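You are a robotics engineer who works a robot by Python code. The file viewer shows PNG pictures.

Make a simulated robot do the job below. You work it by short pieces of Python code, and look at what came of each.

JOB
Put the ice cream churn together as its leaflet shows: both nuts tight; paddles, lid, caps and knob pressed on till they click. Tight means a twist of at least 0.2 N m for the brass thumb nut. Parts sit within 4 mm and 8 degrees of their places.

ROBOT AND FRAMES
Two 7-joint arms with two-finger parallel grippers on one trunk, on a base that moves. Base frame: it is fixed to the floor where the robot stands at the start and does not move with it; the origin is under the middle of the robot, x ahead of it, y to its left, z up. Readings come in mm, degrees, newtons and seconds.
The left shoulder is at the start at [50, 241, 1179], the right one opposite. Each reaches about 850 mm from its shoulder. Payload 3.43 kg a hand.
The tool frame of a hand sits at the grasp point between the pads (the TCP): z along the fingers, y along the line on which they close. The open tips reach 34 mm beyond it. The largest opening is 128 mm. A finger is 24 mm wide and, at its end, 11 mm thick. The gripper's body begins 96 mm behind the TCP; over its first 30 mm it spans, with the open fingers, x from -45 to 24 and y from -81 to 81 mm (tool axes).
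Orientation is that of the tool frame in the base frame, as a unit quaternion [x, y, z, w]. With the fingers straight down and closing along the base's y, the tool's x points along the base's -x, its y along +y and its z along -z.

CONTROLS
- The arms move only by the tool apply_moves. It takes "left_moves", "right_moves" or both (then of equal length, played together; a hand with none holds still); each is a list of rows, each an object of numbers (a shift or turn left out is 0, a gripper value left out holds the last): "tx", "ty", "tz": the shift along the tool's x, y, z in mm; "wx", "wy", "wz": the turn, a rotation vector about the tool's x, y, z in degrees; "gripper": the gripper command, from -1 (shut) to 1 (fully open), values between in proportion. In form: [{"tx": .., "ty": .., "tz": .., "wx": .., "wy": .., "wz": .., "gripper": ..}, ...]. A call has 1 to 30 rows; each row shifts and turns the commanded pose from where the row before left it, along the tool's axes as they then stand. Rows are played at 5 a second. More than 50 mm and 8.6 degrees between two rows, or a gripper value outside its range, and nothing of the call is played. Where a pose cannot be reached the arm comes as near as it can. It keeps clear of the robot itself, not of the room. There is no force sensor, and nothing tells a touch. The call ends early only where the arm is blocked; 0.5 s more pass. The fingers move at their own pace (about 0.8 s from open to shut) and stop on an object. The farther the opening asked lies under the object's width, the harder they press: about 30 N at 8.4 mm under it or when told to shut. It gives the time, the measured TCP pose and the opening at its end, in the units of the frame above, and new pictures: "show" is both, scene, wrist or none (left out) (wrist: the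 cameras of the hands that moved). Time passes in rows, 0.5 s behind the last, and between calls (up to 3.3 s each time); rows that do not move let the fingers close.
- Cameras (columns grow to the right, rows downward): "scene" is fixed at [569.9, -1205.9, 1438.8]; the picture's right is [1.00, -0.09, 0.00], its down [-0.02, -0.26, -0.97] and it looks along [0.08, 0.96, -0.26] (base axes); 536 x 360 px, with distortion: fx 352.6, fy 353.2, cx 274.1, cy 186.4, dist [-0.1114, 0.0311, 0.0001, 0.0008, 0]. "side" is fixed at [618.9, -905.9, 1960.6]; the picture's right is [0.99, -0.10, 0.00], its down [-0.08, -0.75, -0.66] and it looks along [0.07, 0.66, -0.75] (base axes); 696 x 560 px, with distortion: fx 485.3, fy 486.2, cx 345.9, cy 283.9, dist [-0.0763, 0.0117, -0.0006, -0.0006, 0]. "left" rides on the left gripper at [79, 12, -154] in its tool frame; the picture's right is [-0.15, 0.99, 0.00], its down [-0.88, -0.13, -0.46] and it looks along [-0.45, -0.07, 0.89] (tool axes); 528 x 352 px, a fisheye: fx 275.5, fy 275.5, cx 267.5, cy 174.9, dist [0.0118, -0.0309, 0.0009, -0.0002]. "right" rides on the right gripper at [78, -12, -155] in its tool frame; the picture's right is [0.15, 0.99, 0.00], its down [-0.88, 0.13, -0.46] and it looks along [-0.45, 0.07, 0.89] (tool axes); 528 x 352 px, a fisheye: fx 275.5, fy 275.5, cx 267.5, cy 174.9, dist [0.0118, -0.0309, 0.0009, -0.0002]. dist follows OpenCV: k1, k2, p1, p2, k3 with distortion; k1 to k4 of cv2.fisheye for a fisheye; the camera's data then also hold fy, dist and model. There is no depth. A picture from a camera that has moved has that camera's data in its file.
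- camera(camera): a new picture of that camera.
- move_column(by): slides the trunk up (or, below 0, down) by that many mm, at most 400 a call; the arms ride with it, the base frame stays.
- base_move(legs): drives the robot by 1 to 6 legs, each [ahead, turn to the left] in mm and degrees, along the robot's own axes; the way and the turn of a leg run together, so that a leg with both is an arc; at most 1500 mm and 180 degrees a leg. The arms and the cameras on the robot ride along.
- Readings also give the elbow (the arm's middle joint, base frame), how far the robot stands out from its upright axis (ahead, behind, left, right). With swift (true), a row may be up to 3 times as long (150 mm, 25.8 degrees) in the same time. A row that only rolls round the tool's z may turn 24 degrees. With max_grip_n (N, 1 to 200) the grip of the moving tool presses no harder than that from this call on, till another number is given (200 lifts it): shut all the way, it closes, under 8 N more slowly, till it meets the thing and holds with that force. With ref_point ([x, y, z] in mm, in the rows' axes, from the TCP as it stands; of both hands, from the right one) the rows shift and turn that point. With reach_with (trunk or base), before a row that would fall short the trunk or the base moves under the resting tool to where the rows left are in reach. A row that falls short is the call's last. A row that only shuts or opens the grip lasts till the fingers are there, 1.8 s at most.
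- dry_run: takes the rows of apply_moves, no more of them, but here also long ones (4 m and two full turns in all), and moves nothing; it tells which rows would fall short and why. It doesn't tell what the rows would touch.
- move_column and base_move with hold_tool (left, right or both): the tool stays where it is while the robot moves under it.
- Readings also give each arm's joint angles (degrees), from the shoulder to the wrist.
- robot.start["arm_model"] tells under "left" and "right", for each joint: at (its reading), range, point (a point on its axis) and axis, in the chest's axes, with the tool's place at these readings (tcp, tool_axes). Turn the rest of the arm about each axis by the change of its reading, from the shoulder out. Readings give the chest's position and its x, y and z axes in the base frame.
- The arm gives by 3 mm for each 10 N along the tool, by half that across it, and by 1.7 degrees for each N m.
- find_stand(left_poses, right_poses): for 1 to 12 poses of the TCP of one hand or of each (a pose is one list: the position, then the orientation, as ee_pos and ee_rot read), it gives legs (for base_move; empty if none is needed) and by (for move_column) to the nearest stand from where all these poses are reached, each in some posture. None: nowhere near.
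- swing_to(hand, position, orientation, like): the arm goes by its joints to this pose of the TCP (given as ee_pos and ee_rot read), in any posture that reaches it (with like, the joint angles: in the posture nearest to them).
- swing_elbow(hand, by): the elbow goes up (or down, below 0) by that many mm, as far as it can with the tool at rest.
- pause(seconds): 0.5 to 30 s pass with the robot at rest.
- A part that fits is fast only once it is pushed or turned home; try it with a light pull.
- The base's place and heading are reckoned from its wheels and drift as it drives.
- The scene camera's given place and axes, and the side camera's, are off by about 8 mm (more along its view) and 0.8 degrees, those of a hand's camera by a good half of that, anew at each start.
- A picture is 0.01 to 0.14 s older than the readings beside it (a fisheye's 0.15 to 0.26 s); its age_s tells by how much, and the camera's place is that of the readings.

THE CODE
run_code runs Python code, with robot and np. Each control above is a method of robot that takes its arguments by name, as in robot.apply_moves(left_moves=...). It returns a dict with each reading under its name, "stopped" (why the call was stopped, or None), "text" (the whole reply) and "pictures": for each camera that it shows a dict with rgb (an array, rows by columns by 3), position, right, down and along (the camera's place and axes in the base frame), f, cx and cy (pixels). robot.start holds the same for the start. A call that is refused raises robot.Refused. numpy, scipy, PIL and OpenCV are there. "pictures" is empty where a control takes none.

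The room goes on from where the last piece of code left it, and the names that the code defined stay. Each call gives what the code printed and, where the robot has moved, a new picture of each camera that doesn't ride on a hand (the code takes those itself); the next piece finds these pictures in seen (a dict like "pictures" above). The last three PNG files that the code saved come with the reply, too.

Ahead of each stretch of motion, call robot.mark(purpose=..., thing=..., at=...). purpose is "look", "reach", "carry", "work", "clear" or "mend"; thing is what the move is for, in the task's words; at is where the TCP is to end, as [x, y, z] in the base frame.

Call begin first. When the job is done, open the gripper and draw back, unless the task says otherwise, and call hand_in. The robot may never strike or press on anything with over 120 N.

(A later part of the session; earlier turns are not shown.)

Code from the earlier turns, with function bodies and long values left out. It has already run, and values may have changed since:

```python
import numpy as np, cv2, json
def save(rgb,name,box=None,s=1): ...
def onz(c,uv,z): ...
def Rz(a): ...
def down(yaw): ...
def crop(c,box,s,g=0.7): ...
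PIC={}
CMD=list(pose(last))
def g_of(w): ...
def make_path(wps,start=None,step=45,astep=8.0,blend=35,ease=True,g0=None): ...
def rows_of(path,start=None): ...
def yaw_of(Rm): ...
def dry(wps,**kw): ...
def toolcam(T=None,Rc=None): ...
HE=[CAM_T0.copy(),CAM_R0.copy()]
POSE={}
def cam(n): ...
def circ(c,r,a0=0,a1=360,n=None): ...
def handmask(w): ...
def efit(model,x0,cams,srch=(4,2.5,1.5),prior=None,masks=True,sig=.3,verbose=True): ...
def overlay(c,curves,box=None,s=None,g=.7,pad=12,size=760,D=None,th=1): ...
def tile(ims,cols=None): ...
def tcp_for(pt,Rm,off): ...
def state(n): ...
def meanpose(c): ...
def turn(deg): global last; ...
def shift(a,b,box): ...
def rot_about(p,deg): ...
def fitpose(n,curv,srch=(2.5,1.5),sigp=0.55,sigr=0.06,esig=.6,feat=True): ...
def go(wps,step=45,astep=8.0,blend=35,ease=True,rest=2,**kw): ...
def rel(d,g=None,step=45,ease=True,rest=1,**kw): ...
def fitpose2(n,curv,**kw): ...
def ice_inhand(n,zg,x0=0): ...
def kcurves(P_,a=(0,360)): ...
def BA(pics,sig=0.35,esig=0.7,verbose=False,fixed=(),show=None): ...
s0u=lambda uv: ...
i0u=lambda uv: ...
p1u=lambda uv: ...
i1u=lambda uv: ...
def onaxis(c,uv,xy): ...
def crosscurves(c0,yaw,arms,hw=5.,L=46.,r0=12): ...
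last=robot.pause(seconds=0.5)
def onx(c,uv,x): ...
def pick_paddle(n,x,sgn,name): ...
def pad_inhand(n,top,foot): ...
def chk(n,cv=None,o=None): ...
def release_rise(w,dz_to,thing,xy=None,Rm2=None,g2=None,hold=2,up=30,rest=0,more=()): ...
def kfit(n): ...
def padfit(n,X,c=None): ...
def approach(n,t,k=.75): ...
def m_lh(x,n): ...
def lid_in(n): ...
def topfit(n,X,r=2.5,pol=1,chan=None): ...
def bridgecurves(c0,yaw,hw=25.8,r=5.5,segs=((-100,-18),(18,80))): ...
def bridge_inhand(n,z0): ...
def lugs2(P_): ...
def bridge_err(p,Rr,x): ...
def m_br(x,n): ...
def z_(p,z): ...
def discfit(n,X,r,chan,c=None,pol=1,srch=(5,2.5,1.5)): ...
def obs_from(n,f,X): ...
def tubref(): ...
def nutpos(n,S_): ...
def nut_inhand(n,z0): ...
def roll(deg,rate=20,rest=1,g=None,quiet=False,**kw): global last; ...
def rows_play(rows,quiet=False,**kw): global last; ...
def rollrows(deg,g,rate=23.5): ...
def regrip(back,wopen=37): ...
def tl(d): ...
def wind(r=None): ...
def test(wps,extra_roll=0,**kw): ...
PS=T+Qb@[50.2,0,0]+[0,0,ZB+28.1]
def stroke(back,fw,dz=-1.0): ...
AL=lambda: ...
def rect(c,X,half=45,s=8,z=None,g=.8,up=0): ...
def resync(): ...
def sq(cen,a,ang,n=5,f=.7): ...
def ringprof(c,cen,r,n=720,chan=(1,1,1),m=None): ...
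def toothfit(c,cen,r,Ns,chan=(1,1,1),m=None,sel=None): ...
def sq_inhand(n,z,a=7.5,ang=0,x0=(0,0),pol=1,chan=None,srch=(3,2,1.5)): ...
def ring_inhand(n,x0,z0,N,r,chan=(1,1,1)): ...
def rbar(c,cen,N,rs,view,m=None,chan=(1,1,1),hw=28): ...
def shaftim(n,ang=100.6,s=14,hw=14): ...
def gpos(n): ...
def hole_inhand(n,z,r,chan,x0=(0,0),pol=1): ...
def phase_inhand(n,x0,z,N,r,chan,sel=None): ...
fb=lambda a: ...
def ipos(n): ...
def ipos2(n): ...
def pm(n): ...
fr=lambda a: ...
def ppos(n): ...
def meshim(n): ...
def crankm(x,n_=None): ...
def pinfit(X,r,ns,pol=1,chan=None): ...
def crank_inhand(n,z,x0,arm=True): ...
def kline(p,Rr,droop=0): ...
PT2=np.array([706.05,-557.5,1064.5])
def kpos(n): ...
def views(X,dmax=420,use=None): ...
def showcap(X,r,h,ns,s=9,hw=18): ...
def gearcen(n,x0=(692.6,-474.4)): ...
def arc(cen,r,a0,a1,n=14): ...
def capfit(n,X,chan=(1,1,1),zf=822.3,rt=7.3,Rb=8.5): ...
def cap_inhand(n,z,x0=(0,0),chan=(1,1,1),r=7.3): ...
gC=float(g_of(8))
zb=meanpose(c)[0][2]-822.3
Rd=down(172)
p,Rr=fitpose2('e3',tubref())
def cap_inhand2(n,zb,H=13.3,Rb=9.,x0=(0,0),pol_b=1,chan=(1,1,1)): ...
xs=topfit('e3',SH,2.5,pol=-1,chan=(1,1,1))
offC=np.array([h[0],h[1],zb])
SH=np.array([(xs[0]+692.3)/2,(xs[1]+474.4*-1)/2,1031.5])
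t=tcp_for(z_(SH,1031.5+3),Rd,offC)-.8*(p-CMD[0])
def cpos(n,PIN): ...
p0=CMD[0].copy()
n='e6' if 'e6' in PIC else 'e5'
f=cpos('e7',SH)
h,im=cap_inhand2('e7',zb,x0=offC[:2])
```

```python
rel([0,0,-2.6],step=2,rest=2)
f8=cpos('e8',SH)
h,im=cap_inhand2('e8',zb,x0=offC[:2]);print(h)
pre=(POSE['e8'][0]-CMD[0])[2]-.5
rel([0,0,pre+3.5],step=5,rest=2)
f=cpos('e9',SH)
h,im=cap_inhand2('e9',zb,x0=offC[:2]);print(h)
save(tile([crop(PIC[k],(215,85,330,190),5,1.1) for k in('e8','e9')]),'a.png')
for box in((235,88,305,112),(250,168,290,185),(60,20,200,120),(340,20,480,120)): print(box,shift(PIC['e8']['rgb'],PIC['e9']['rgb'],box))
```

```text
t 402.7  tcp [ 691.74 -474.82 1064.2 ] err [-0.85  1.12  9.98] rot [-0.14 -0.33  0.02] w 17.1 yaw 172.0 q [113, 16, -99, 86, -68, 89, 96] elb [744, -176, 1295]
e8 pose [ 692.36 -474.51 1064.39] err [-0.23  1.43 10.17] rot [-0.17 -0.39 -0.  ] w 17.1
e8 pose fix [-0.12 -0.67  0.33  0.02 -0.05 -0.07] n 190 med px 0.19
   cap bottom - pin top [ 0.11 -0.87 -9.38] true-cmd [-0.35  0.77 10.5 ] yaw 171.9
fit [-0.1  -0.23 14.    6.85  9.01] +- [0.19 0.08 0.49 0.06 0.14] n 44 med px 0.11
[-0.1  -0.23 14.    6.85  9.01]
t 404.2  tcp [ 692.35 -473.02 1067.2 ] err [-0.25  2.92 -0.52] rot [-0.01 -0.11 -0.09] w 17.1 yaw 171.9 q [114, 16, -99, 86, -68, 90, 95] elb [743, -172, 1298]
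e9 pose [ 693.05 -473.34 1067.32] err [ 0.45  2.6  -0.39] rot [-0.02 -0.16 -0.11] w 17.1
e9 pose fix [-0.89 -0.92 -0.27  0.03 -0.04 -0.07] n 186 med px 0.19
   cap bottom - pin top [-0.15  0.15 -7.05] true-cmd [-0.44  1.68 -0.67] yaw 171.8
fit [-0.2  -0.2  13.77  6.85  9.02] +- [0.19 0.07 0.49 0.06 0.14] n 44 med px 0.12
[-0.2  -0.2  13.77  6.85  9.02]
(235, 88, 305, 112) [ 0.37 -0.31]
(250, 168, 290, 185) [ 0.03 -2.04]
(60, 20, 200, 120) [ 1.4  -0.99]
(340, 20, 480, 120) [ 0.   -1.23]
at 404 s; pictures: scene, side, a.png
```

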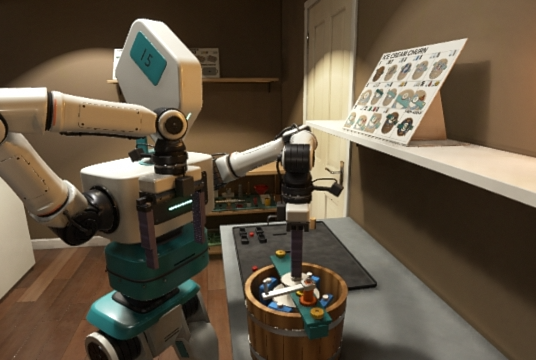

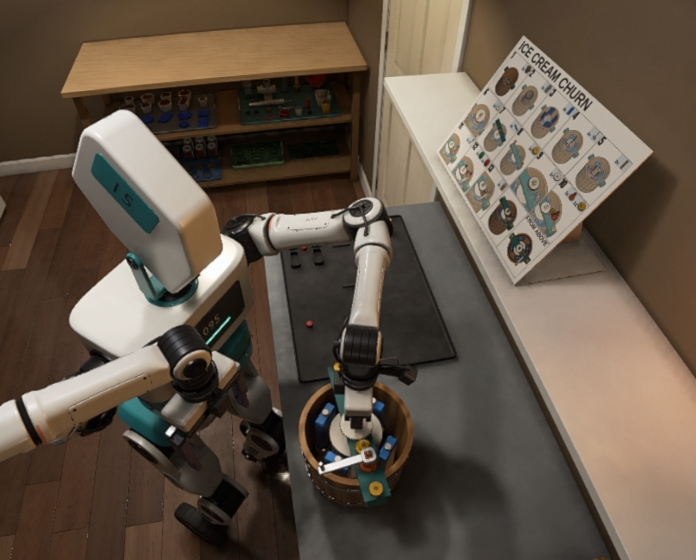

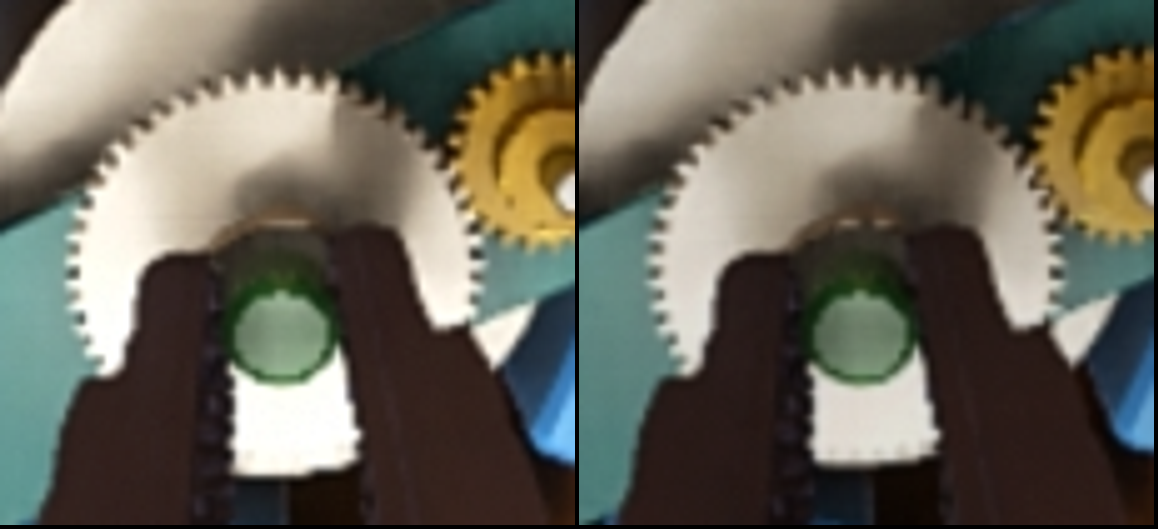

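```python
def gearpose(n,x0=(692.,-474.4,1010.3)):
    c=cam(n);m=handmask(PIC[n]['w']);rs=np.arange(32,37,.1)
    g=gearcen(n,x0[:2]);v=c['position'][:2]-g[1:3];va=np.degrees(np.arctan2(v[1],v[0]))
    o=rbar(c,(g[1],g[2],1010.3),51,rs,va+0,m=m,hw=12);o2=rbar(c,(g[1],g[2],1010.3),51,rs,va+90,m=m,hw=20)
    return g,o[:2].mean(),o2[1]
rel([0,0,3.2],step=3,rest=2)
f=cpos('e10',SH)
for n in('e4','e8','e9','e10'): print(n,gearpose(n),POSE[n][0])
save(tile([crop(PIC[k],(215,85,330,190),5,1.1) for k in('e8','e10')]),'a.png')
```

```text
t 405.3  tcp [ 692.64 -474.02 1070.7 ] err [ 0.05  1.92 -0.22] rot [-0.01 -0.11 -0.09] w 17.1 yaw 171.9 q [114, 16, -99, 86, -67, 90, 95] elb [744, -176, 1298]
e10 pose [ 693.23 -474.54 1070.27] err [ 0.64  1.4  -0.65] rot [-0.06 -0.13 -0.11] w 17.1
e10 pose fix [-0.81  0.01  0.4   0.02 -0.04 -0.07] n 185 med px 0.17
   cap bottom - pin top [ 0.1  -0.15 -3.43] true-cmd [-0.17  1.41 -0.25] yaw 171.8
e4 (array([  69.21,  691.9 , -474.5 ,   -2.83]), np.float64(34.044778601555166), np.float64(34.287255881175625)) [ 692.58 -473.54 1076.54]
e8 (array([  73.78,  692.3 , -474.4 ,   -3.36]), np.float64(34.12558968777761), np.float64(34.318963915828384)) [ 692.24 -475.17 1064.72]
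e9 (array([  64.32,  691.5 , -473.6 ,   -2.93]), np.float64(34.251139230592784), np.float64(34.47028345748472)) [ 692.16 -474.26 1067.05]
e10 (array([  61.33,  690.6 , -473.6 ,   -2.93]), np.float64(34.84332846532024), np.float64(34.99873471367359)) [ 692.42 -474.53 1070.67]
at 405 s; pictures: scene, side, a.png
```

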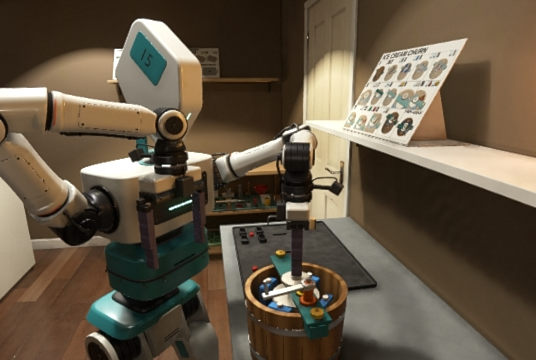

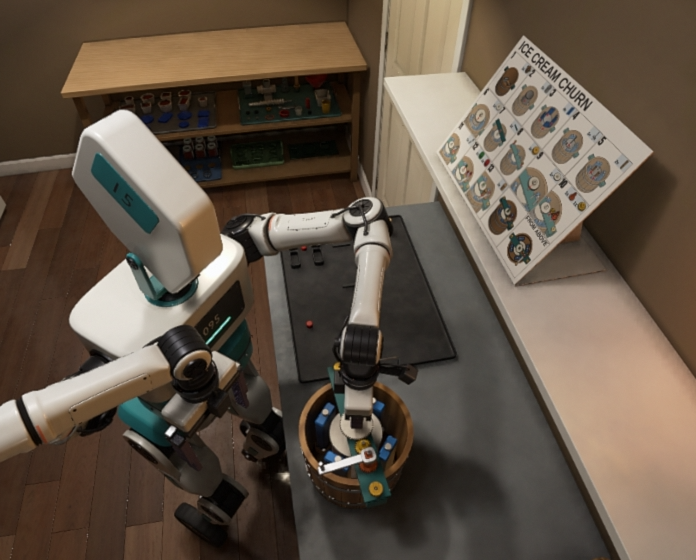

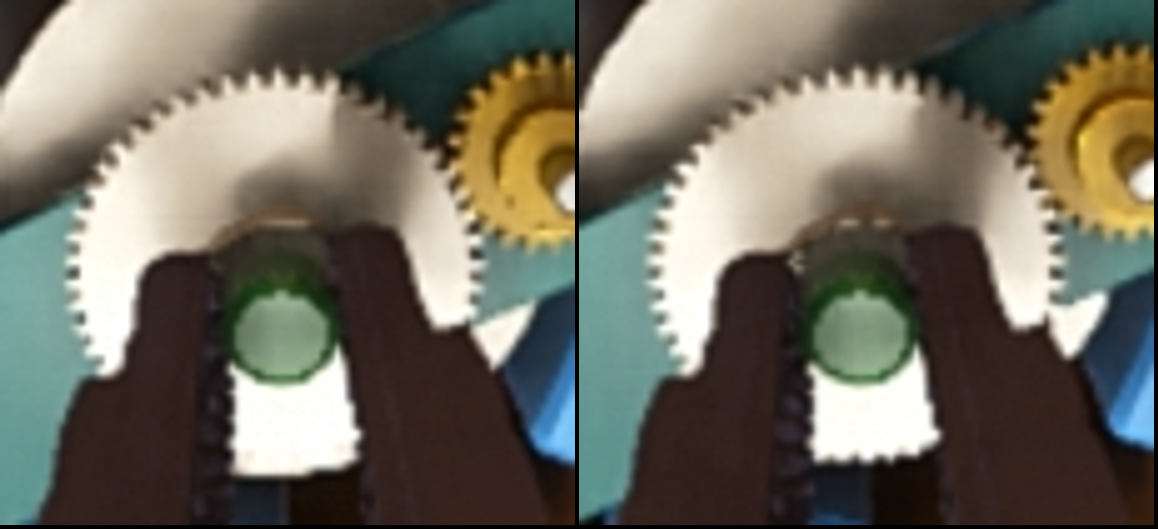

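```python
rel([0,0,-8.0],step=3.5,rest=2)
f=cpos('e11',SH);print(gearpose('e11'))
R1=np.array([607.2,241.8,836.]);R2=np.array([608.6,-73.,836.])
p0=CMD[0].copy()
for nm,X,yaws in(('red1',R1,(186,96,150)),('red2',R2,(186,96,150))):
    for yw in yaws:
        hov=z_(X,893)
        mid=[(np.array([742,-245,1072.]),down(172+(yw-172)*.3)),(np.array([745,-40,975.]),down(172+(yw-172)*.6))]
        if nm=='red1': mid+=[(np.array([680,160,925.]),down(172+(yw-172)*.9))]
        wps=[(p0+[0,0,25],CMD[1],g_of(30))]+mid+[(hov,down(yw)),(z_(X,865),down(yw))]
        print(nm,yw,end=' ');dry(wps,blend=22)
```

```text
t 406.6  tcp [ 693.14 -473.83 1065.3 ] err [0.55 2.11 2.38] rot [-0.02 -0.23 -0.09] w 17.1 yaw 171.9 q [113, 16, -99, 87, -68, 89, 96] elb [744, -175, 1297]
e11 pose [ 692.72 -473.36 1064.9 ] err [0.13 2.58 1.98] rot [-0.06 -0.23 -0.11] w 17.1
e11 pose fix [-0.25 -0.95  0.25  0.01 -0.04 -0.06] n 185 med px 0.20
   cap bottom - pin top [ 0.23  0.07 -8.95] true-cmd [-0.12  1.63  2.23] yaw 171.8
(array([  68.93,  692.4 , -473.7 ,   -2.94]), np.float64(34.12627150222788), np.float64(34.41060959494171))
red1 186 21 rows: left hand would fall short: row 18 (row 18: joint 2 at its end (1 is at the shoulder); short by 34.0 mm and 0.0 degrees; another posture of the arm reaches the last pose; with reach_with the robot looks for a place from which the rows are in reach)
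red1 96 21 rows: left hand would fall short: row 18 (row 18: joint 2 at its end (1 is at the shoulder); short by 34.0 mm and 2.0 degrees; another posture of the arm reaches the last pose; with reach_with the robot looks for a place from which the rows are in reach)
red1 150 21 rows: left hand would fall short: row 17, 18, 19 (row 17: joint 2 at its end (1 is at the shoulder); short by 5.0 mm and 0.0 degrees; another posture of the arm reaches the last pose; with reach_with the robot looks for a place from which the rows are in reach)
red2 186 17 rows: left hand would fall short: row 13, 14, 15, 16 (row 13: joint 4 at its end (1 is at the shoulder); short by 10.0 mm and 0.0 degrees; the last pose is in reach with the trunk moved by -300.0 mm; with reach_with the robot looks for a place from which the rows are in reach)
red2 96 17 rows: left hand would fall short: row 13, 14, 15, 16 (row 13: joint 4 at its end (1 is at the shoulder); short by 12.0 mm and 2.0 degrees; the last pose is in reach with the trunk moved by -300.0 mm; with reach_with the robot looks for a place from which the rows are in reach)
red2 150 17 rows: left hand would fall short: row 13, 14, 15, 16 (row 13: joint 4 at its end (1 is at the shoulder); short by 10.0 mm and 1.0 degrees; the last pose is in reach with the trunk moved by -300.0 mm; with reach_with the robot looks for a place from which the rows are in reach)
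at 407 s; pictures: scene, side
```

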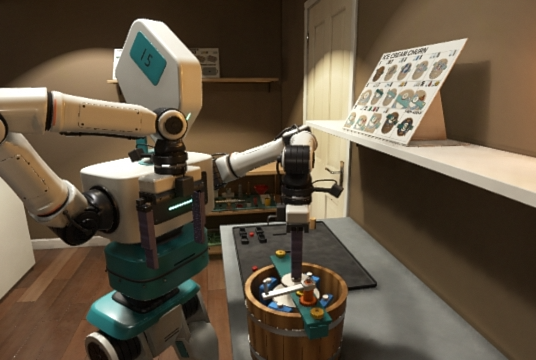

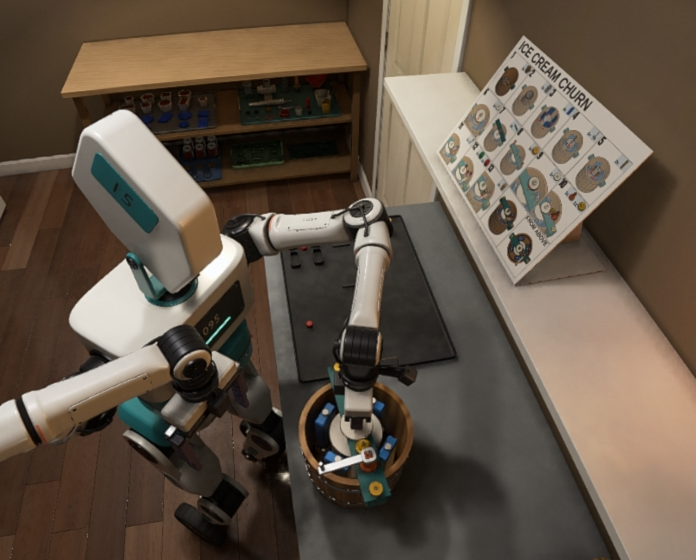

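```python
print(last['robot x, y, heading'])
def drot(wps,dth,verbose=True,**kw):
    """dry-run wps as if the base had turned by dth (targets turned the other way)"""
    w2=[(rot_about(np.array(w[0],float),-dth),Rz(-dth)@w[1]) for w in wps]
    path=make_path([(CMD[0]+[0,0,25],CMD[1])]+w2,**kw)
    idx=np.unique(np.round(np.linspace(0,len(path)-1,min(30,len(path)))).astype(int))
    r=robot.dry_run(left_moves=rows_of([path[i] for i in idx]));return r['text'][:150]
KN=np.array([886,307,870.]);CP=np.array([617,-571.5,1081.])
for dth in(8,10,13):
    yw=186
    w=[((742,-245,1072),down(176)),((745,-40,975),down(180)),((690,180,925),down(184)),(z_(R1,893),down(yw)),(z_(R1,865),down(yw))]
    print(dth,'red1',drot(w,dth,blend=22))
    w=[((706,-500,1120),down(176)),((706,-557.5,1117),down(176)),((706,-557.5,1090),down(176))]
    print(dth,'tall',drot(w,dth,blend=22))
    w=[((790,-200,1045),down(176)),((870,100,950),down(176)),(z_(KN,925),down(176)),(z_(KN,875),down(176))]
    print(dth,'knob',drot(w,dth,blend=22))
    w=[((640,-480,1145),down(176)),((617,-571.5,1145),down(176)),((617,-571.5,1095),down(176))]
    print(dth,'crankpin',drot(w,dth,blend=22))
for dth in(24,28,32):
    w=[((700,-260,1072),down(176)),((660,-110,940),down(176)),(z_(R2,893),down(176)),(z_(R2,865),down(176))]
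    print(dth,'red2',drot(w,dth,blend=22))
```

```text
[300.3, -244.6, -34.4]
8 red1 every row is in reach
8 tall every row is in reach
8 knob every row is in reach
8 crankpin left hand would fall short: row 6 (row 6: the arm would meet the robot's body; short by 22.0 mm and 0.0 degrees; no clear posture reaches the last pos
10 red1 every row is in reach
10 tall left hand would fall short: row 5, 6 (row 5: the arm would meet the robot's body; short by 6.0 mm and 0.0 degrees; the last pose is in reach with the 
10 knob every row is in reach
10 crankpin left hand would fall short: row 6, 7 (row 6: the arm would meet the robot's body; short by 9.0 mm and 0.0 degrees; no clear posture reaches the last p
13 red1 every row is in reach
13 tall left hand would fall short: row 5, 6 (row 5: the arm would meet the robot's body; short by 22.0 mm and 0.0 degrees; no clear posture reaches the last 
13 knob every row is in reach
13 crankpin left hand would fall short: row 6, 7 (row 6: the arm would meet the robot's body; short by 21.0 mm and 0.0 degrees; no clear posture reaches the last 
24 red2 every row is in reach
28 red2 every row is in reach
32 red2 every row is in reach
at 407 s; pictures: scene, side
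```

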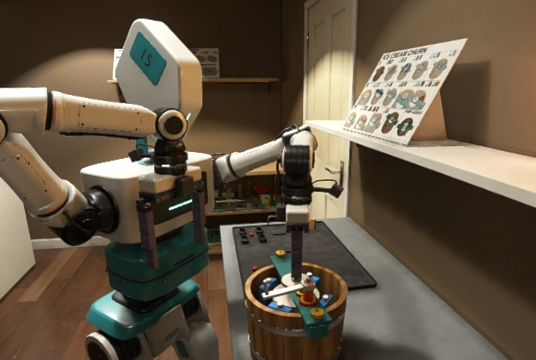

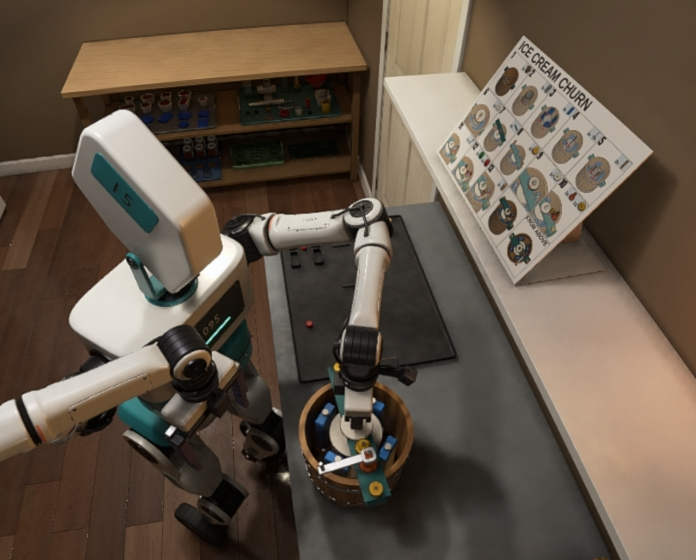

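```python
for dth in(4,2,0,-4,-8):
    for yw in(176,100):
        w=[((640,-480,1145),down(yw)),((617,-571.5,1145),down(yw)),((617,-571.5,1095),down(yw))]
        print(dth,yw,'crankpin',drot(w,dth,blend=22))
    w=[((790,-200,1045),down(176)),((870,100,950),down(176)),(z_(KN,925),down(176)),(z_(KN,875),down(176))]
    print(dth,'knob',drot(w,dth,blend=22))
for dth in(0,2,4,6):
    for yw in(186,96):
        for mid in([((742,-245,1072)),((745,-40,975)),((690,180,925))],[((742,-245,1072)),((760,-40,1040)),((700,200,990))]):
            w=[(m,down(172+(yw-172)*k)) for m,k in zip(mid,(.3,.6,.9))]+[(z_(R1,900),down(yw)),(z_(R1,865),down(yw))]
            print(dth,yw,'red1',drot(w,dth,blend=22)[:110])
```

```text
4 176 crankpin every row is in reach
4 100 crankpin every row is in reach
4 knob every row is in reach
2 176 crankpin every row is in reach
2 100 crankpin every row is in reach
2 knob every row is in reach
0 176 crankpin every row is in reach
0 100 crankpin every row is in reach
0 knob every row is in reach
-4 176 crankpin every row is in reach
-4 100 crankpin every row is in reach
-4 knob every row is in reach
-8 176 crankpin every row is in reach
-8 100 crankpin every row is in reach
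-8 knob every row is in reach
0 186 red1 every row is in reach
0 186 red1 left hand would fall short: row 19, 20, 21, 22 (row 19: joint 2, 6 at its end (1 is at the shoulder); short by
0 96 red1 every row is in reach
0 96 red1 left hand would fall short: row 19, 20, 21, 22 (row 19: joint 2, 6 at its end (1 is at the shoulder); short by
2 186 red1 every row is in reach
2 186 red1 left hand would fall short: row 19, 20, 21, 22 (row 19: joint 2 at its end (1 is at the shoulder); short by 29
2 96 red1 every row is in reach
2 96 red1 left hand would fall short: row 19, 20, 21, 22 (row 19: joint 2, 6 at its end (1 is at the shoulder); short by
4 186 red1 every row is in reach
4 186 red1 left hand would fall short: row 18, 19 (row 18: joint 2 at its end (1 is at the shoulder); short by 8.0 mm and
4 96 red1 every row is in reach
4 96 red1 left hand would fall short: row 18, 19 (row 18: joint 2 at its end (1 is at the shoulder); short by 9.0 mm and
6 186 red1 every row is in reach
6 186 red1 every row is in reach
6 96 red1 every row is in reach
6 96 red1 every row is in reach
at 407 s; pictures: scene, side
```

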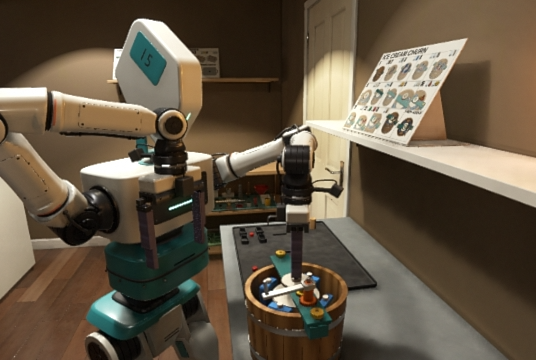

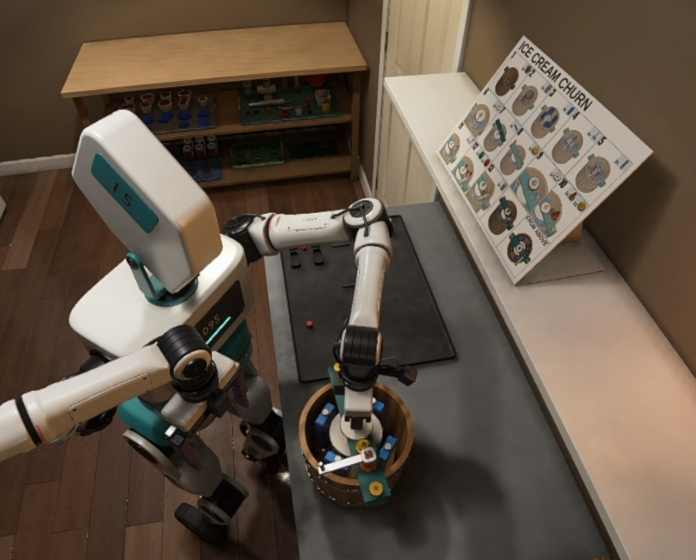

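```python
c=cam('y0');print('rim',onz(c,np.array([[470,1],[495,38],[520,78]]),826))
p0=CMD[0].copy()
robot.mark(purpose='clear',thing='green cap',at=[float(v) for v in z_(p0,1095)])
rows_play([dict(tz=-1.6,gripper=gC),dict(gripper=float(g_of(32)))],quiet=True)
go([(z_(p0,1094),CMD[1])],rest=0,quiet=True)
robot.mark(purpose='reach',thing='red cap',at=[float(v) for v in z_(R2,865)])
turn(26)
Rr2=down(186);hov=z_(R2,893)
wps=[(np.array([700,-205,1060.]),down(194),None),(hov+[16,-28,50],Rr2,g_of(32)),(hov,Rr2,None)]
go(wps,blend=22)
c=state('f0')
save(crop(c,(0,0,528,352),2,.8),'a.png')
x,im=capfit('f0',R2,chan=(0,1,1));save(im,'b.png')
```

```text
rim [[ 557.58 -137.77  826.  ]
 [ 551.1   -86.69  826.  ]
 [ 536.83  -20.78  826.  ]]
base [300.3, -244.6, -34.4] -> [300.2, -240.6, -8.6] None 
t 410.4  tcp [ 756.35 -277.45 1095.4 ] err [0. 0. 0.] rot [0. 0. 0.] w 31.9 yaw -162.2 q [116, 15, -97, 84, -66, 92, 94] elb [670, 12, 1311]
t 412.8  tcp [608.81 -71.29 892.2 ] err [ 0.21  1.71 -0.8 ] rot [-0.24  0.22  0.01] w 31.9 yaw -174.0 q [101, 60, -115, 142, -99, 76, 97] elb [589, 221, 1203]
f0 pose [608.47 -72.17 892.4 ] err [-0.13  0.83 -0.6 ] rot [-0.22  0.11  0.  ] w 31.9
fit [609.84 -72.8  836.23   6.88   8.98] +- [0.35 0.07 0.99 0.07 0.27] n 49 med px 0.11
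at 413 s; pictures: scene, side, a.png, b.png
```

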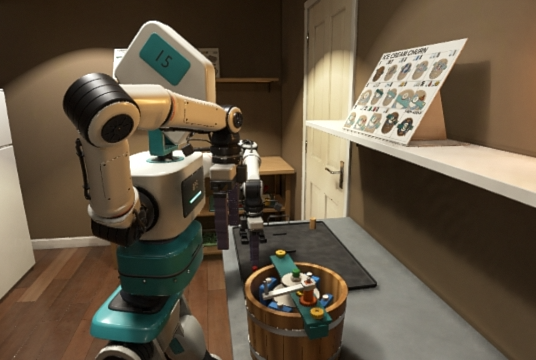

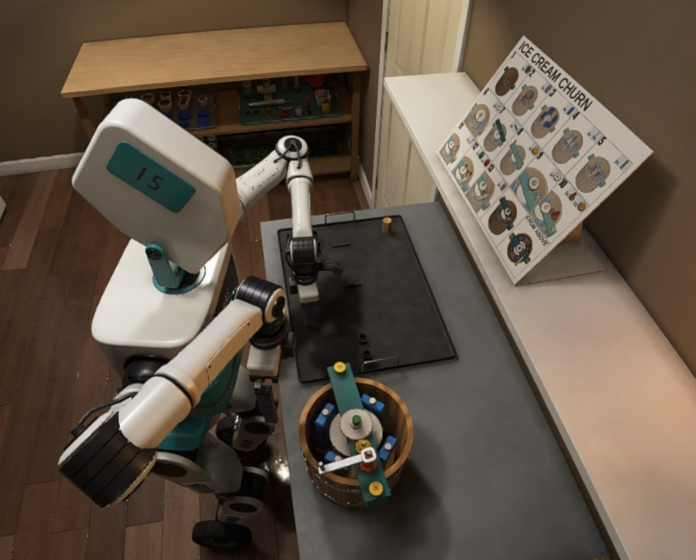

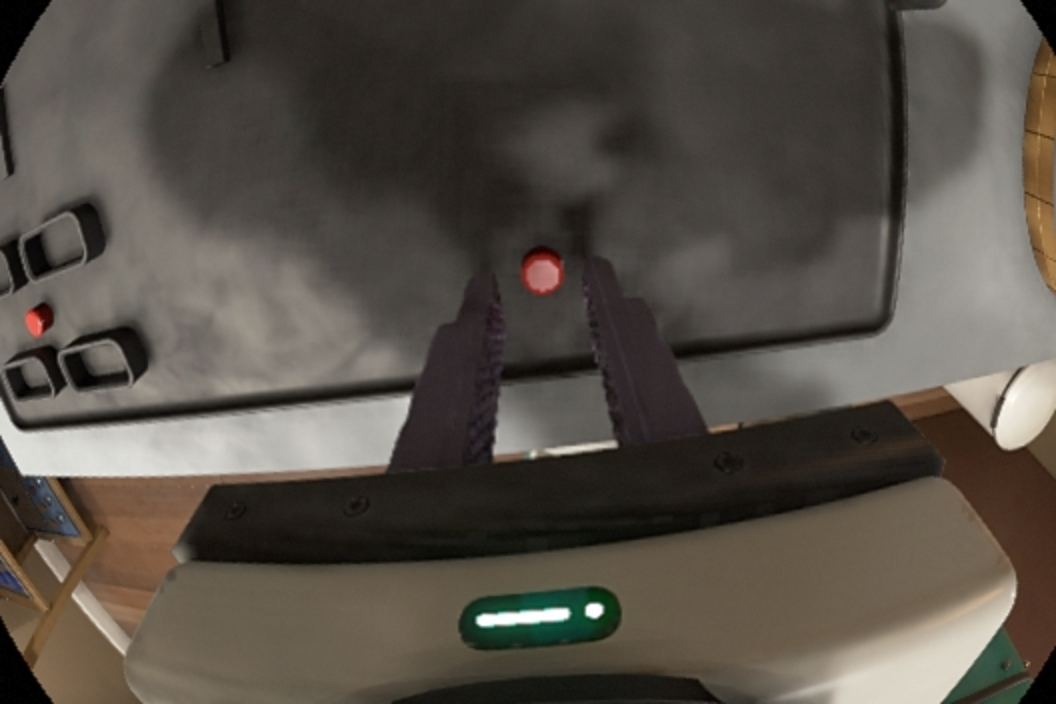

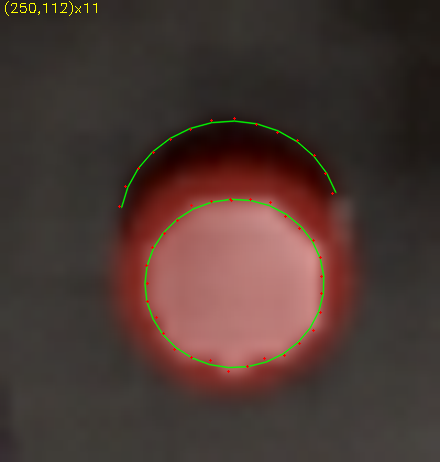

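```python
RC=np.array([x[0],x[1],836.])
t=approach('f0',z_(RC,864.6),k=.6)
go([(t+[0,0,7],Rr2,g_of(30)),(t,Rr2)],step=12,blend=0)
c=state('f1');p,Rr=meanpose(c);e=Rr.T@(RC-p);print('expected',e)
h,im=cap_inhand('f1',e[2],e[:2],chan=(0,1,1),r=7);print(h)
if abs(h[1])<2.5 and abs(h[0])<2.5:
    rows_play([dict(tx=float(h[0]*.4),ty=float((h[1]+.2)*.7),gripper=float(g_of(23))),dict(gripper=gC)])
    c=state('f2');zb=meanpose(c)[0][2]-822.3;print('cap bottom in tool',zb)
    h,im2=cap_inhand('f2',zb-13.8,(0,0),chan=(0,1,1),r=7);print(h);save(tile([im,im2]),'a.png')
```

```text
t 414.3  tcp [608.3  -73.18 864.2 ] err [-1.61  0.12 -0.76] rot [ 0.01 -0.23 -0.11] w 29.9 yaw -174.1 q [98, 58, -119, 140, -106, 73, 99] elb [595, 217, 1194]
f1 pose [608.35 -73.54 864.55] err [-1.56 -0.24 -0.41] rot [-0.06 -0.27 -0.04] w 29.9
expected [ 1.43 -0.63 28.55]
[ 0.79 -0.15  6.84]
t 415.3  tcp [608.8  -74.29 863.7 ] err [-1.43 -0.98 -1.26] rot [ 0.01 -0.23 -0.11] w 16.8 yaw -174.1 q [97, 58, -119, 140, -106, 73, 98] elb [600, 212, 1193]
f2 pose [609.2  -73.51 863.73] err [-1.03 -0.2  -1.23] rot [-0.04 -0.18 -0.  ] w 16.8
cap bottom in tool 41.43478777495318
[-0.25 -0.1   6.85]
at 415 s; pictures: scene, side, a.png
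```

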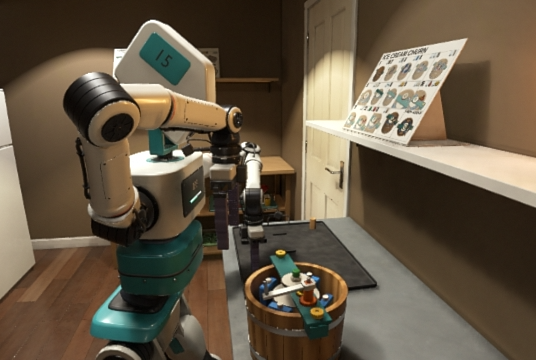

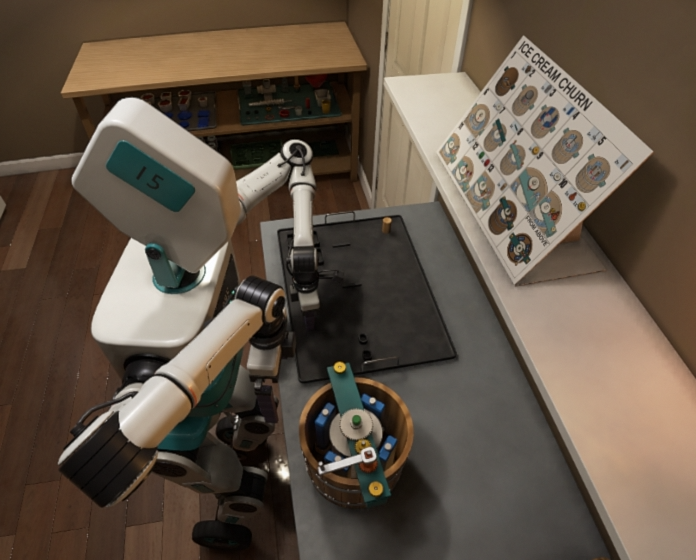

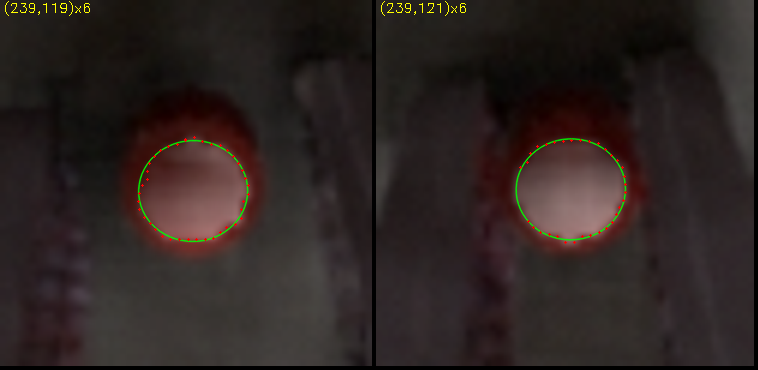

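```python
offC=np.array([h[0],h[1],zb])
robot.mark(purpose='carry',thing='red cap',at=[float(v) for v in z_(PS,PS[2]-9.3+zb)])
dturn=-22.4
pre=rot_about([696,-494,1093],-dturn);print(pre)
p0=CMD[0].copy()
wps=[(p0+[0,0,26],CMD[1]),(np.array([650,-125,960.]),down(170)),(np.array([710,-215,1058.]),down(148)),(pre,down(99-dturn))]
go(wps,blend=22,rest=0)
turn(dturn)
c=state('f3');p,Rr=fitpose('f3',tubref(),srch=(10,6,3,1.5),sigp=5,sigr=.4);print('true-cmd',p-CMD[0],yaw_of(Rr))
c=cam('f3')
save(overlay(c,[X for X,o in tubref()]+[circ(PS,3.3),circ(PT2,3.3)],box=(0,0,528,352),s=2,D=fitpose.D),'a.png')
```

```text
[ 762.   -323.32 1093.  ]
t 418.1  tcp [ 760.51 -324.37 1091.9 ] err [-1.49 -1.05 -1.1 ] rot [ 0.2  -0.11 -0.  ] w 16.8 yaw 121.4 q [110, 7, -91, 75, -71, 96, 19] elb [673, -36, 1286]
base [300.1, -240.6, -8.6] -> [296.2, -242.3, -31.8] None 
t 419.8  tcp [ 688.81 -498.8  1092.2 ] err [0. 0. 0.] rot [0. 0. 0.] w 16.8 yaw 98.3 q [110, 7, -91, 75, -71, 96, 19] elb [727, -201, 1287]
f3 pose [ 689.72 -498.99 1091.9 ] err [ 0.91 -0.18 -0.3 ] rot [-0.   -0.02 -0.03] w 16.8
f3 pose fix [-1.33 -1.21  0.21 -0.21 -0.2  -0.38] n 148 med px 0.13
true-cmd [-0.42 -1.39 -0.08] 97.8869755139733
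at 420 s; pictures: scene, side, a.png
```

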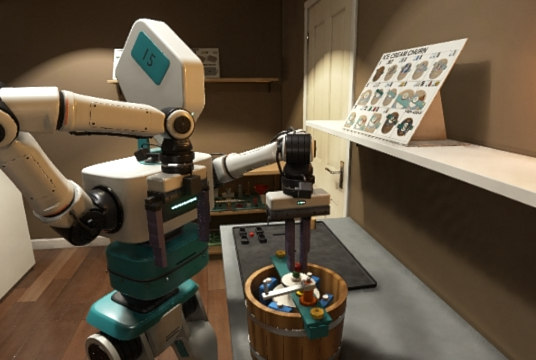

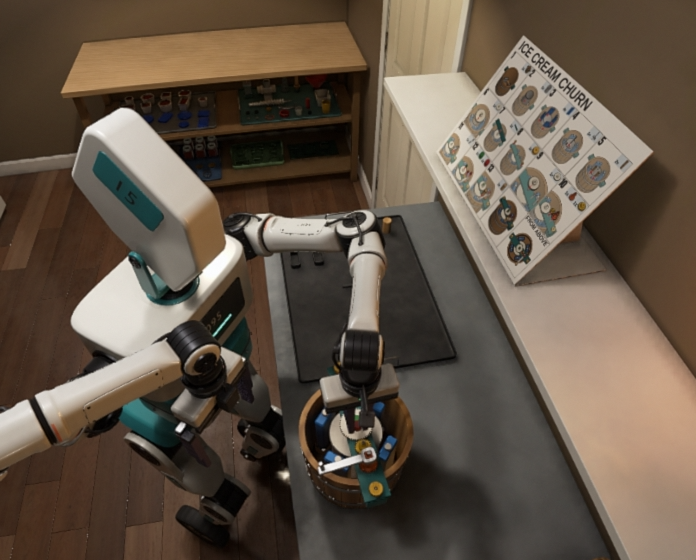

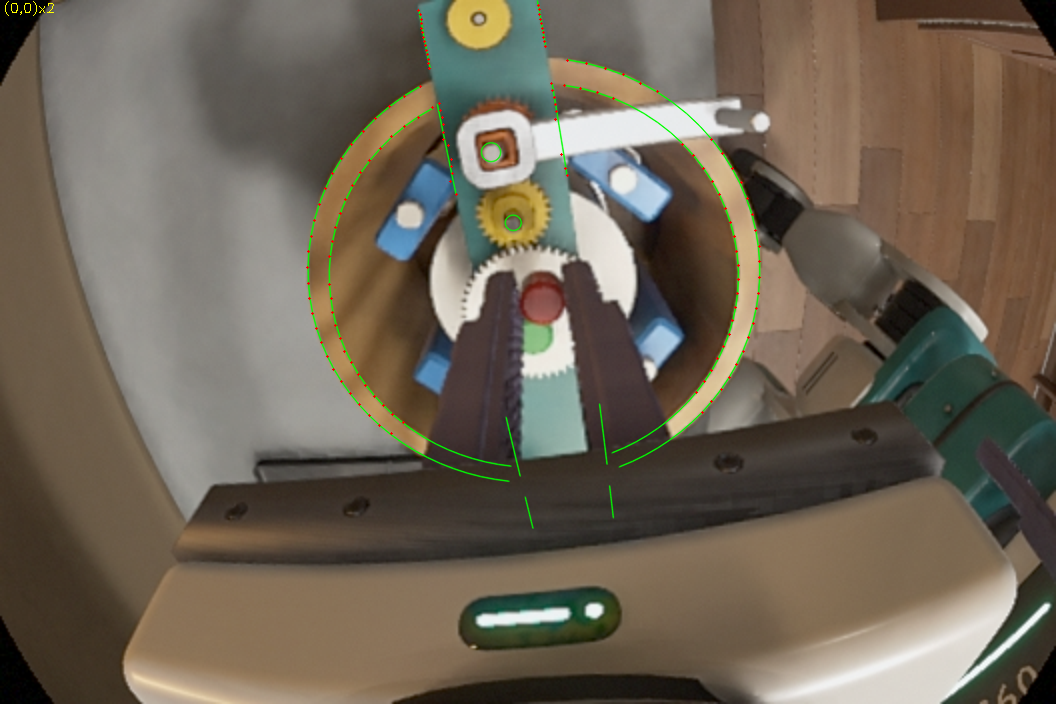

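```python
h,im=cap_inhand2('f3',zb,H=13.8,x0=offC[:2],chan=(0,1,1));print(h)
print('short pin',topfit('f3',PS,3.2,pol=0),PS)
offC=np.array([h[0],h[1],zb]);Rd=down(99.2)
t=tcp_for(z_(PS,PS[2]+3.5),Rd,offC)-.8*(p-CMD[0])
go([(z_(t,t[2]+8),Rd),(t,Rd)],step=10,blend=5,rest=2)
f=cpos('f4',PS);print('tall pin',topfit('f4',PT2,3.2,pol=0),PT2)
save(tile([im,overlay(cam('f4'),[circ(PS,3.3),circ(PT2,3.3)],box=(225,70,315,180),s=6,g=.9)]),'a.png')
```

```text
fit [-0.06 -0.25 13.05  6.89  8.93] +- [0.2  0.07 0.51 0.06 0.16] n 49 med px 0.10
[-0.06 -0.25 13.05  6.89  8.93]
short pin [ 700.42 -524.27    4.18] [ 700.42 -524.04 1032.  ]
t 421.4  tcp [ 701.89 -522.47 1075.8 ] err [ 1.38  0.57 -1.2 ] rot [-0.31 -0.19 -0.  ] w 16.8 yaw 99.2 q [108, 3, -93, 67, -73, 95, 16] elb [717, -223, 1278]
f4 pose [ 701.75 -522.82 1075.75] err [ 1.24  0.22 -1.25] rot [-0.3  -0.09  0.02] w 16.8
f4 pose fix [ 0.12 -0.39  0.1  -0.01 -0.02 -0.14] n 135 med px 0.12
   cap bottom - pin top [1.76 0.71 2.42] true-cmd [ 1.35 -0.17 -1.15] yaw 99.1
tall pin [ 705.7  -557.73    3.22] [ 706.05 -557.5  1064.5 ]
at 421 s; pictures: scene, side, a.png
```

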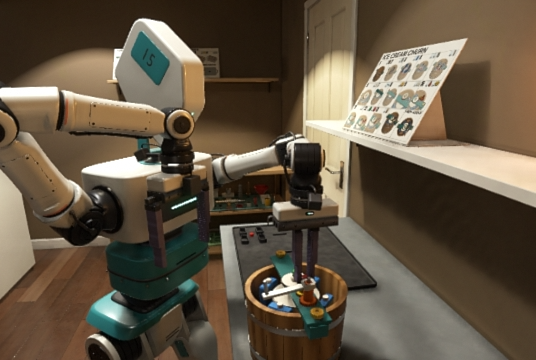

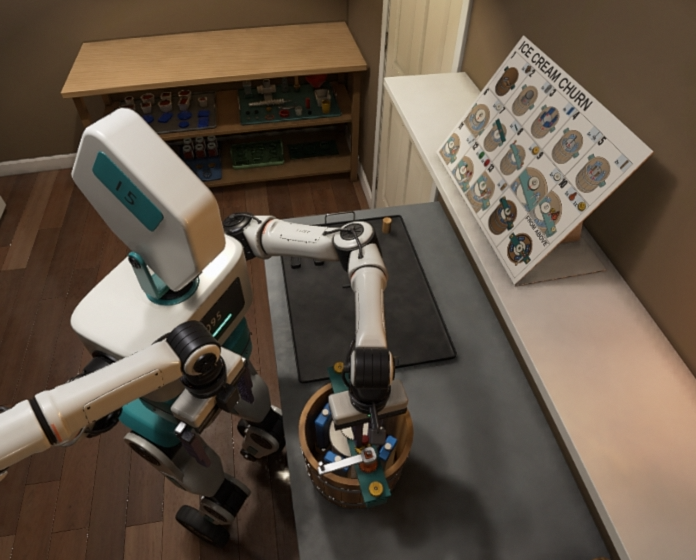

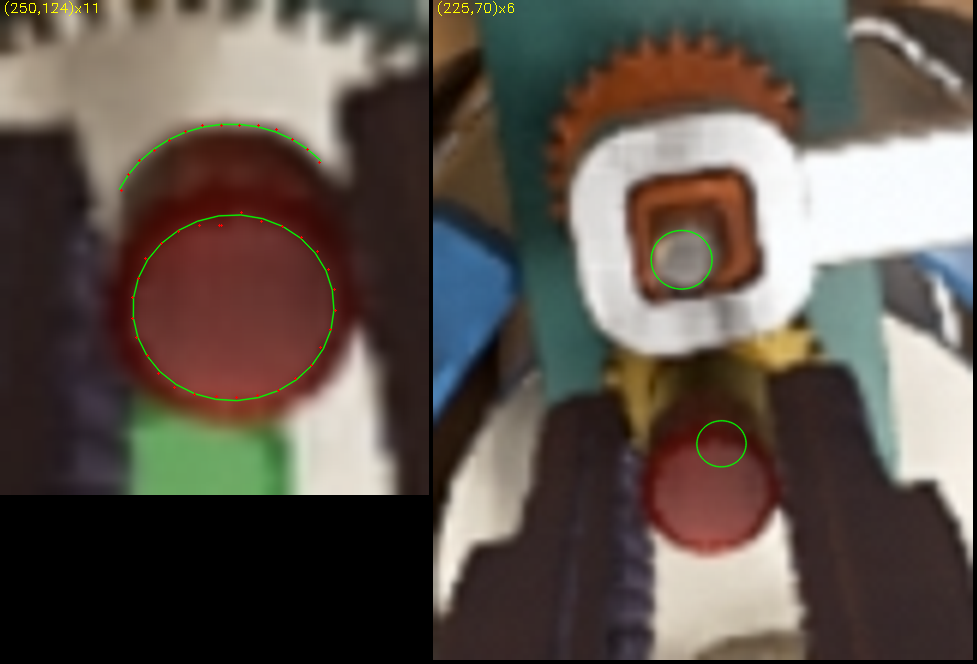

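```python
rel([-1.55,-.65,-.5],step=2,rest=2)
f=cpos('f5',PS)
if np.hypot(*f[:2])<1.2:
    p0=CMD[0].copy();d=-.6*f[:2]
    go([(p0+[d[0],d[1],-.8],Rd),(p0+[d[0],d[1],-(f[2]+5.5)],Rd)],step=2.3,blend=0,rest=2)
    f=cpos('f6',PS)
```

```text
t 422.5  tcp [ 700.29 -523.96 1075.1 ] err [ 1.32 -0.27 -1.4 ] rot [-0.31 -0.19 -0.  ] w 16.8 yaw 99.2 q [108, 3, -93, 67, -73, 95, 16] elb [715, -223, 1278]
f5 pose [ 700.2  -524.08 1075.45] err [ 1.24 -0.39 -1.05] rot [-0.31 -0.07 -0.  ] w 16.8
f5 pose fix [-0.77 -0.31 -0.31 -0.02 -0.02 -0.1 ] n 139 med px 0.12
   cap bottom - pin top [-0.68 -0.47  1.71] true-cmd [ 0.47 -0.7  -1.36] yaw 99.1
t 424.0  tcp [ 701.88 -524.17 1068.  ] err [ 2.51 -0.77 -1.29] rot [-0.24 -0.1  -0.  ] w 16.8 yaw 99.2 q [108, 3, -93, 68, -73, 95, 16] elb [719, -223, 1276]
f6 pose [ 701.29 -524.23 1068.51] err [ 1.92 -0.82 -0.78] rot [-0.23 -0.04 -0.  ] w 16.8
f6 pose fix [-0.98  0.55  0.24 -0.02 -0.03 -0.12] n 139 med px 0.15
   cap bottom - pin top [ 0.18  0.29 -4.68] true-cmd [ 0.94 -0.27 -0.54] yaw 99.1
at 424 s; pictures: scene, side
```

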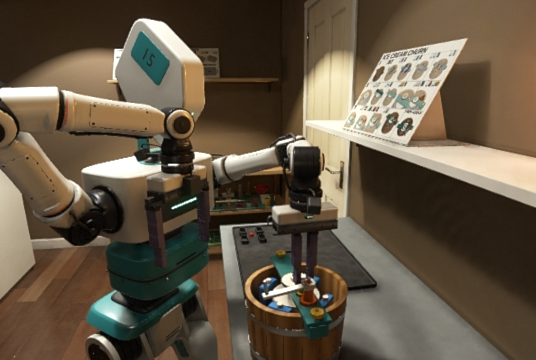

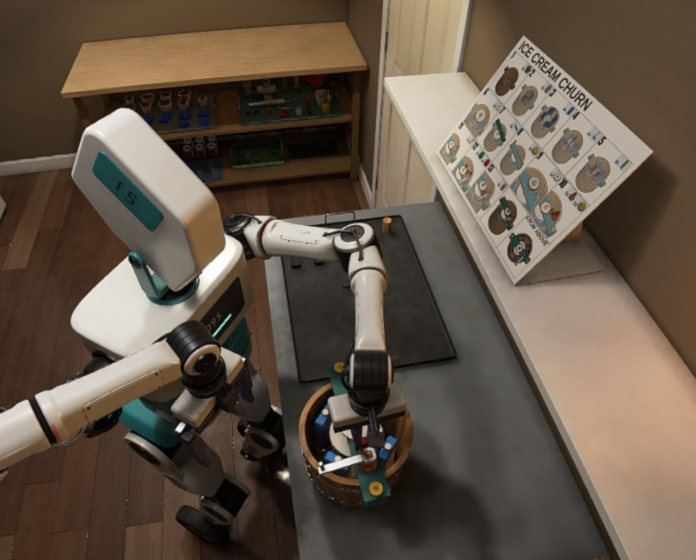

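```python
robot.mark(purpose='work',thing='red cap',at=[float(v) for v in z_(PS,PS[2]-9.3+zb)])
rel([0,0,-7.2],step=3,rest=1)
fa=cpos('f7',PS)
rel([0,0,-6.5],step=2.5,rest=2)
fb_=cpos('f8',PS)
h,im=cap_inhand('f8',zb-13.4,offC[:2],chan=(0,1,1),r=7);print(h)
pre=(POSE['f8'][0]-CMD[0])[2]+.8
rel([0,0,pre+3.2],step=5,rest=2)
f=cpos('f9',PS)
h,im=cap_inhand('f9',zb-13.4,offC[:2],chan=(0,1,1),r=7);print(h)
save(tile([crop(PIC[k],(235,95,310,185),6,.9) for k in('f7','f8','f9')]),'a.png')
```

```text
t 425.1  tcp [ 699.79 -523.66 1063.8 ] err [ 0.41 -0.26  1.71] rot [-0.32 -0.03 -0.  ] w 16.8 yaw 99.2 q [107, 3, -93, 68, -73, 94, 17] elb [718, -222, 1274]
f7 pose [ 700.49 -523.49 1064.28] err [ 1.11 -0.08  2.19] rot [-0.42  0.01 -0.01] w 16.8
f7 pose fix [-0.12 -0.32 -0.09 -0.02 -0.05 -0.13] n 138 med px 0.15
   cap bottom - pin top [ 0.22  0.02 -9.24] true-cmd [ 1.   -0.4   2.09] yaw 99.1
t 426.6  tcp [ 700.69 -522.37 1063.5 ] err [1.32 1.04 7.91] rot [-0.56 -0.12  0.16] w 16.8 yaw 99.4 q [107, 4, -93, 69, -74, 94, 17] elb [719, -220, 1273]
f8 pose [ 700.42 -523.42 1063.27] err [ 1.05 -0.01  7.68] rot [-0.57 -0.16  0.16] w 16.8
f8 pose fix [-0.25  0.06 -0.33 -0.01 -0.03 -0.13] n 137 med px 0.16
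   cap bottom - pin top [  0.12   0.38 -10.49] true-cmd [0.8  0.05 7.35] yaw 99.2
[-0.04 -0.13  6.88]
t 427.9  tcp [ 701.09 -522.97 1067.4 ] err [1.72 0.44 0.46] rot [-0.4  -0.11 -0.  ] w 16.8 yaw 99.2 q [107, 3, -93, 68, -73, 94, 16] elb [725, -222, 1274]
f9 pose [ 701.36 -523.38 1067.1 ] err [1.99 0.03 0.16] rot [-0.33 -0.06 -0.03] w 16.8
f9 pose fix [-1.22  0.07 -0.43 -0.03 -0.02 -0.1 ] n 138 med px 0.15
   cap bottom - pin top [ 0.03  0.57 -6.77] true-cmd [ 0.77  0.09 -0.28] yaw 99.1
[ 0.01 -0.08  6.8 ]
at 428 s; pictures: scene, side, a.png
```

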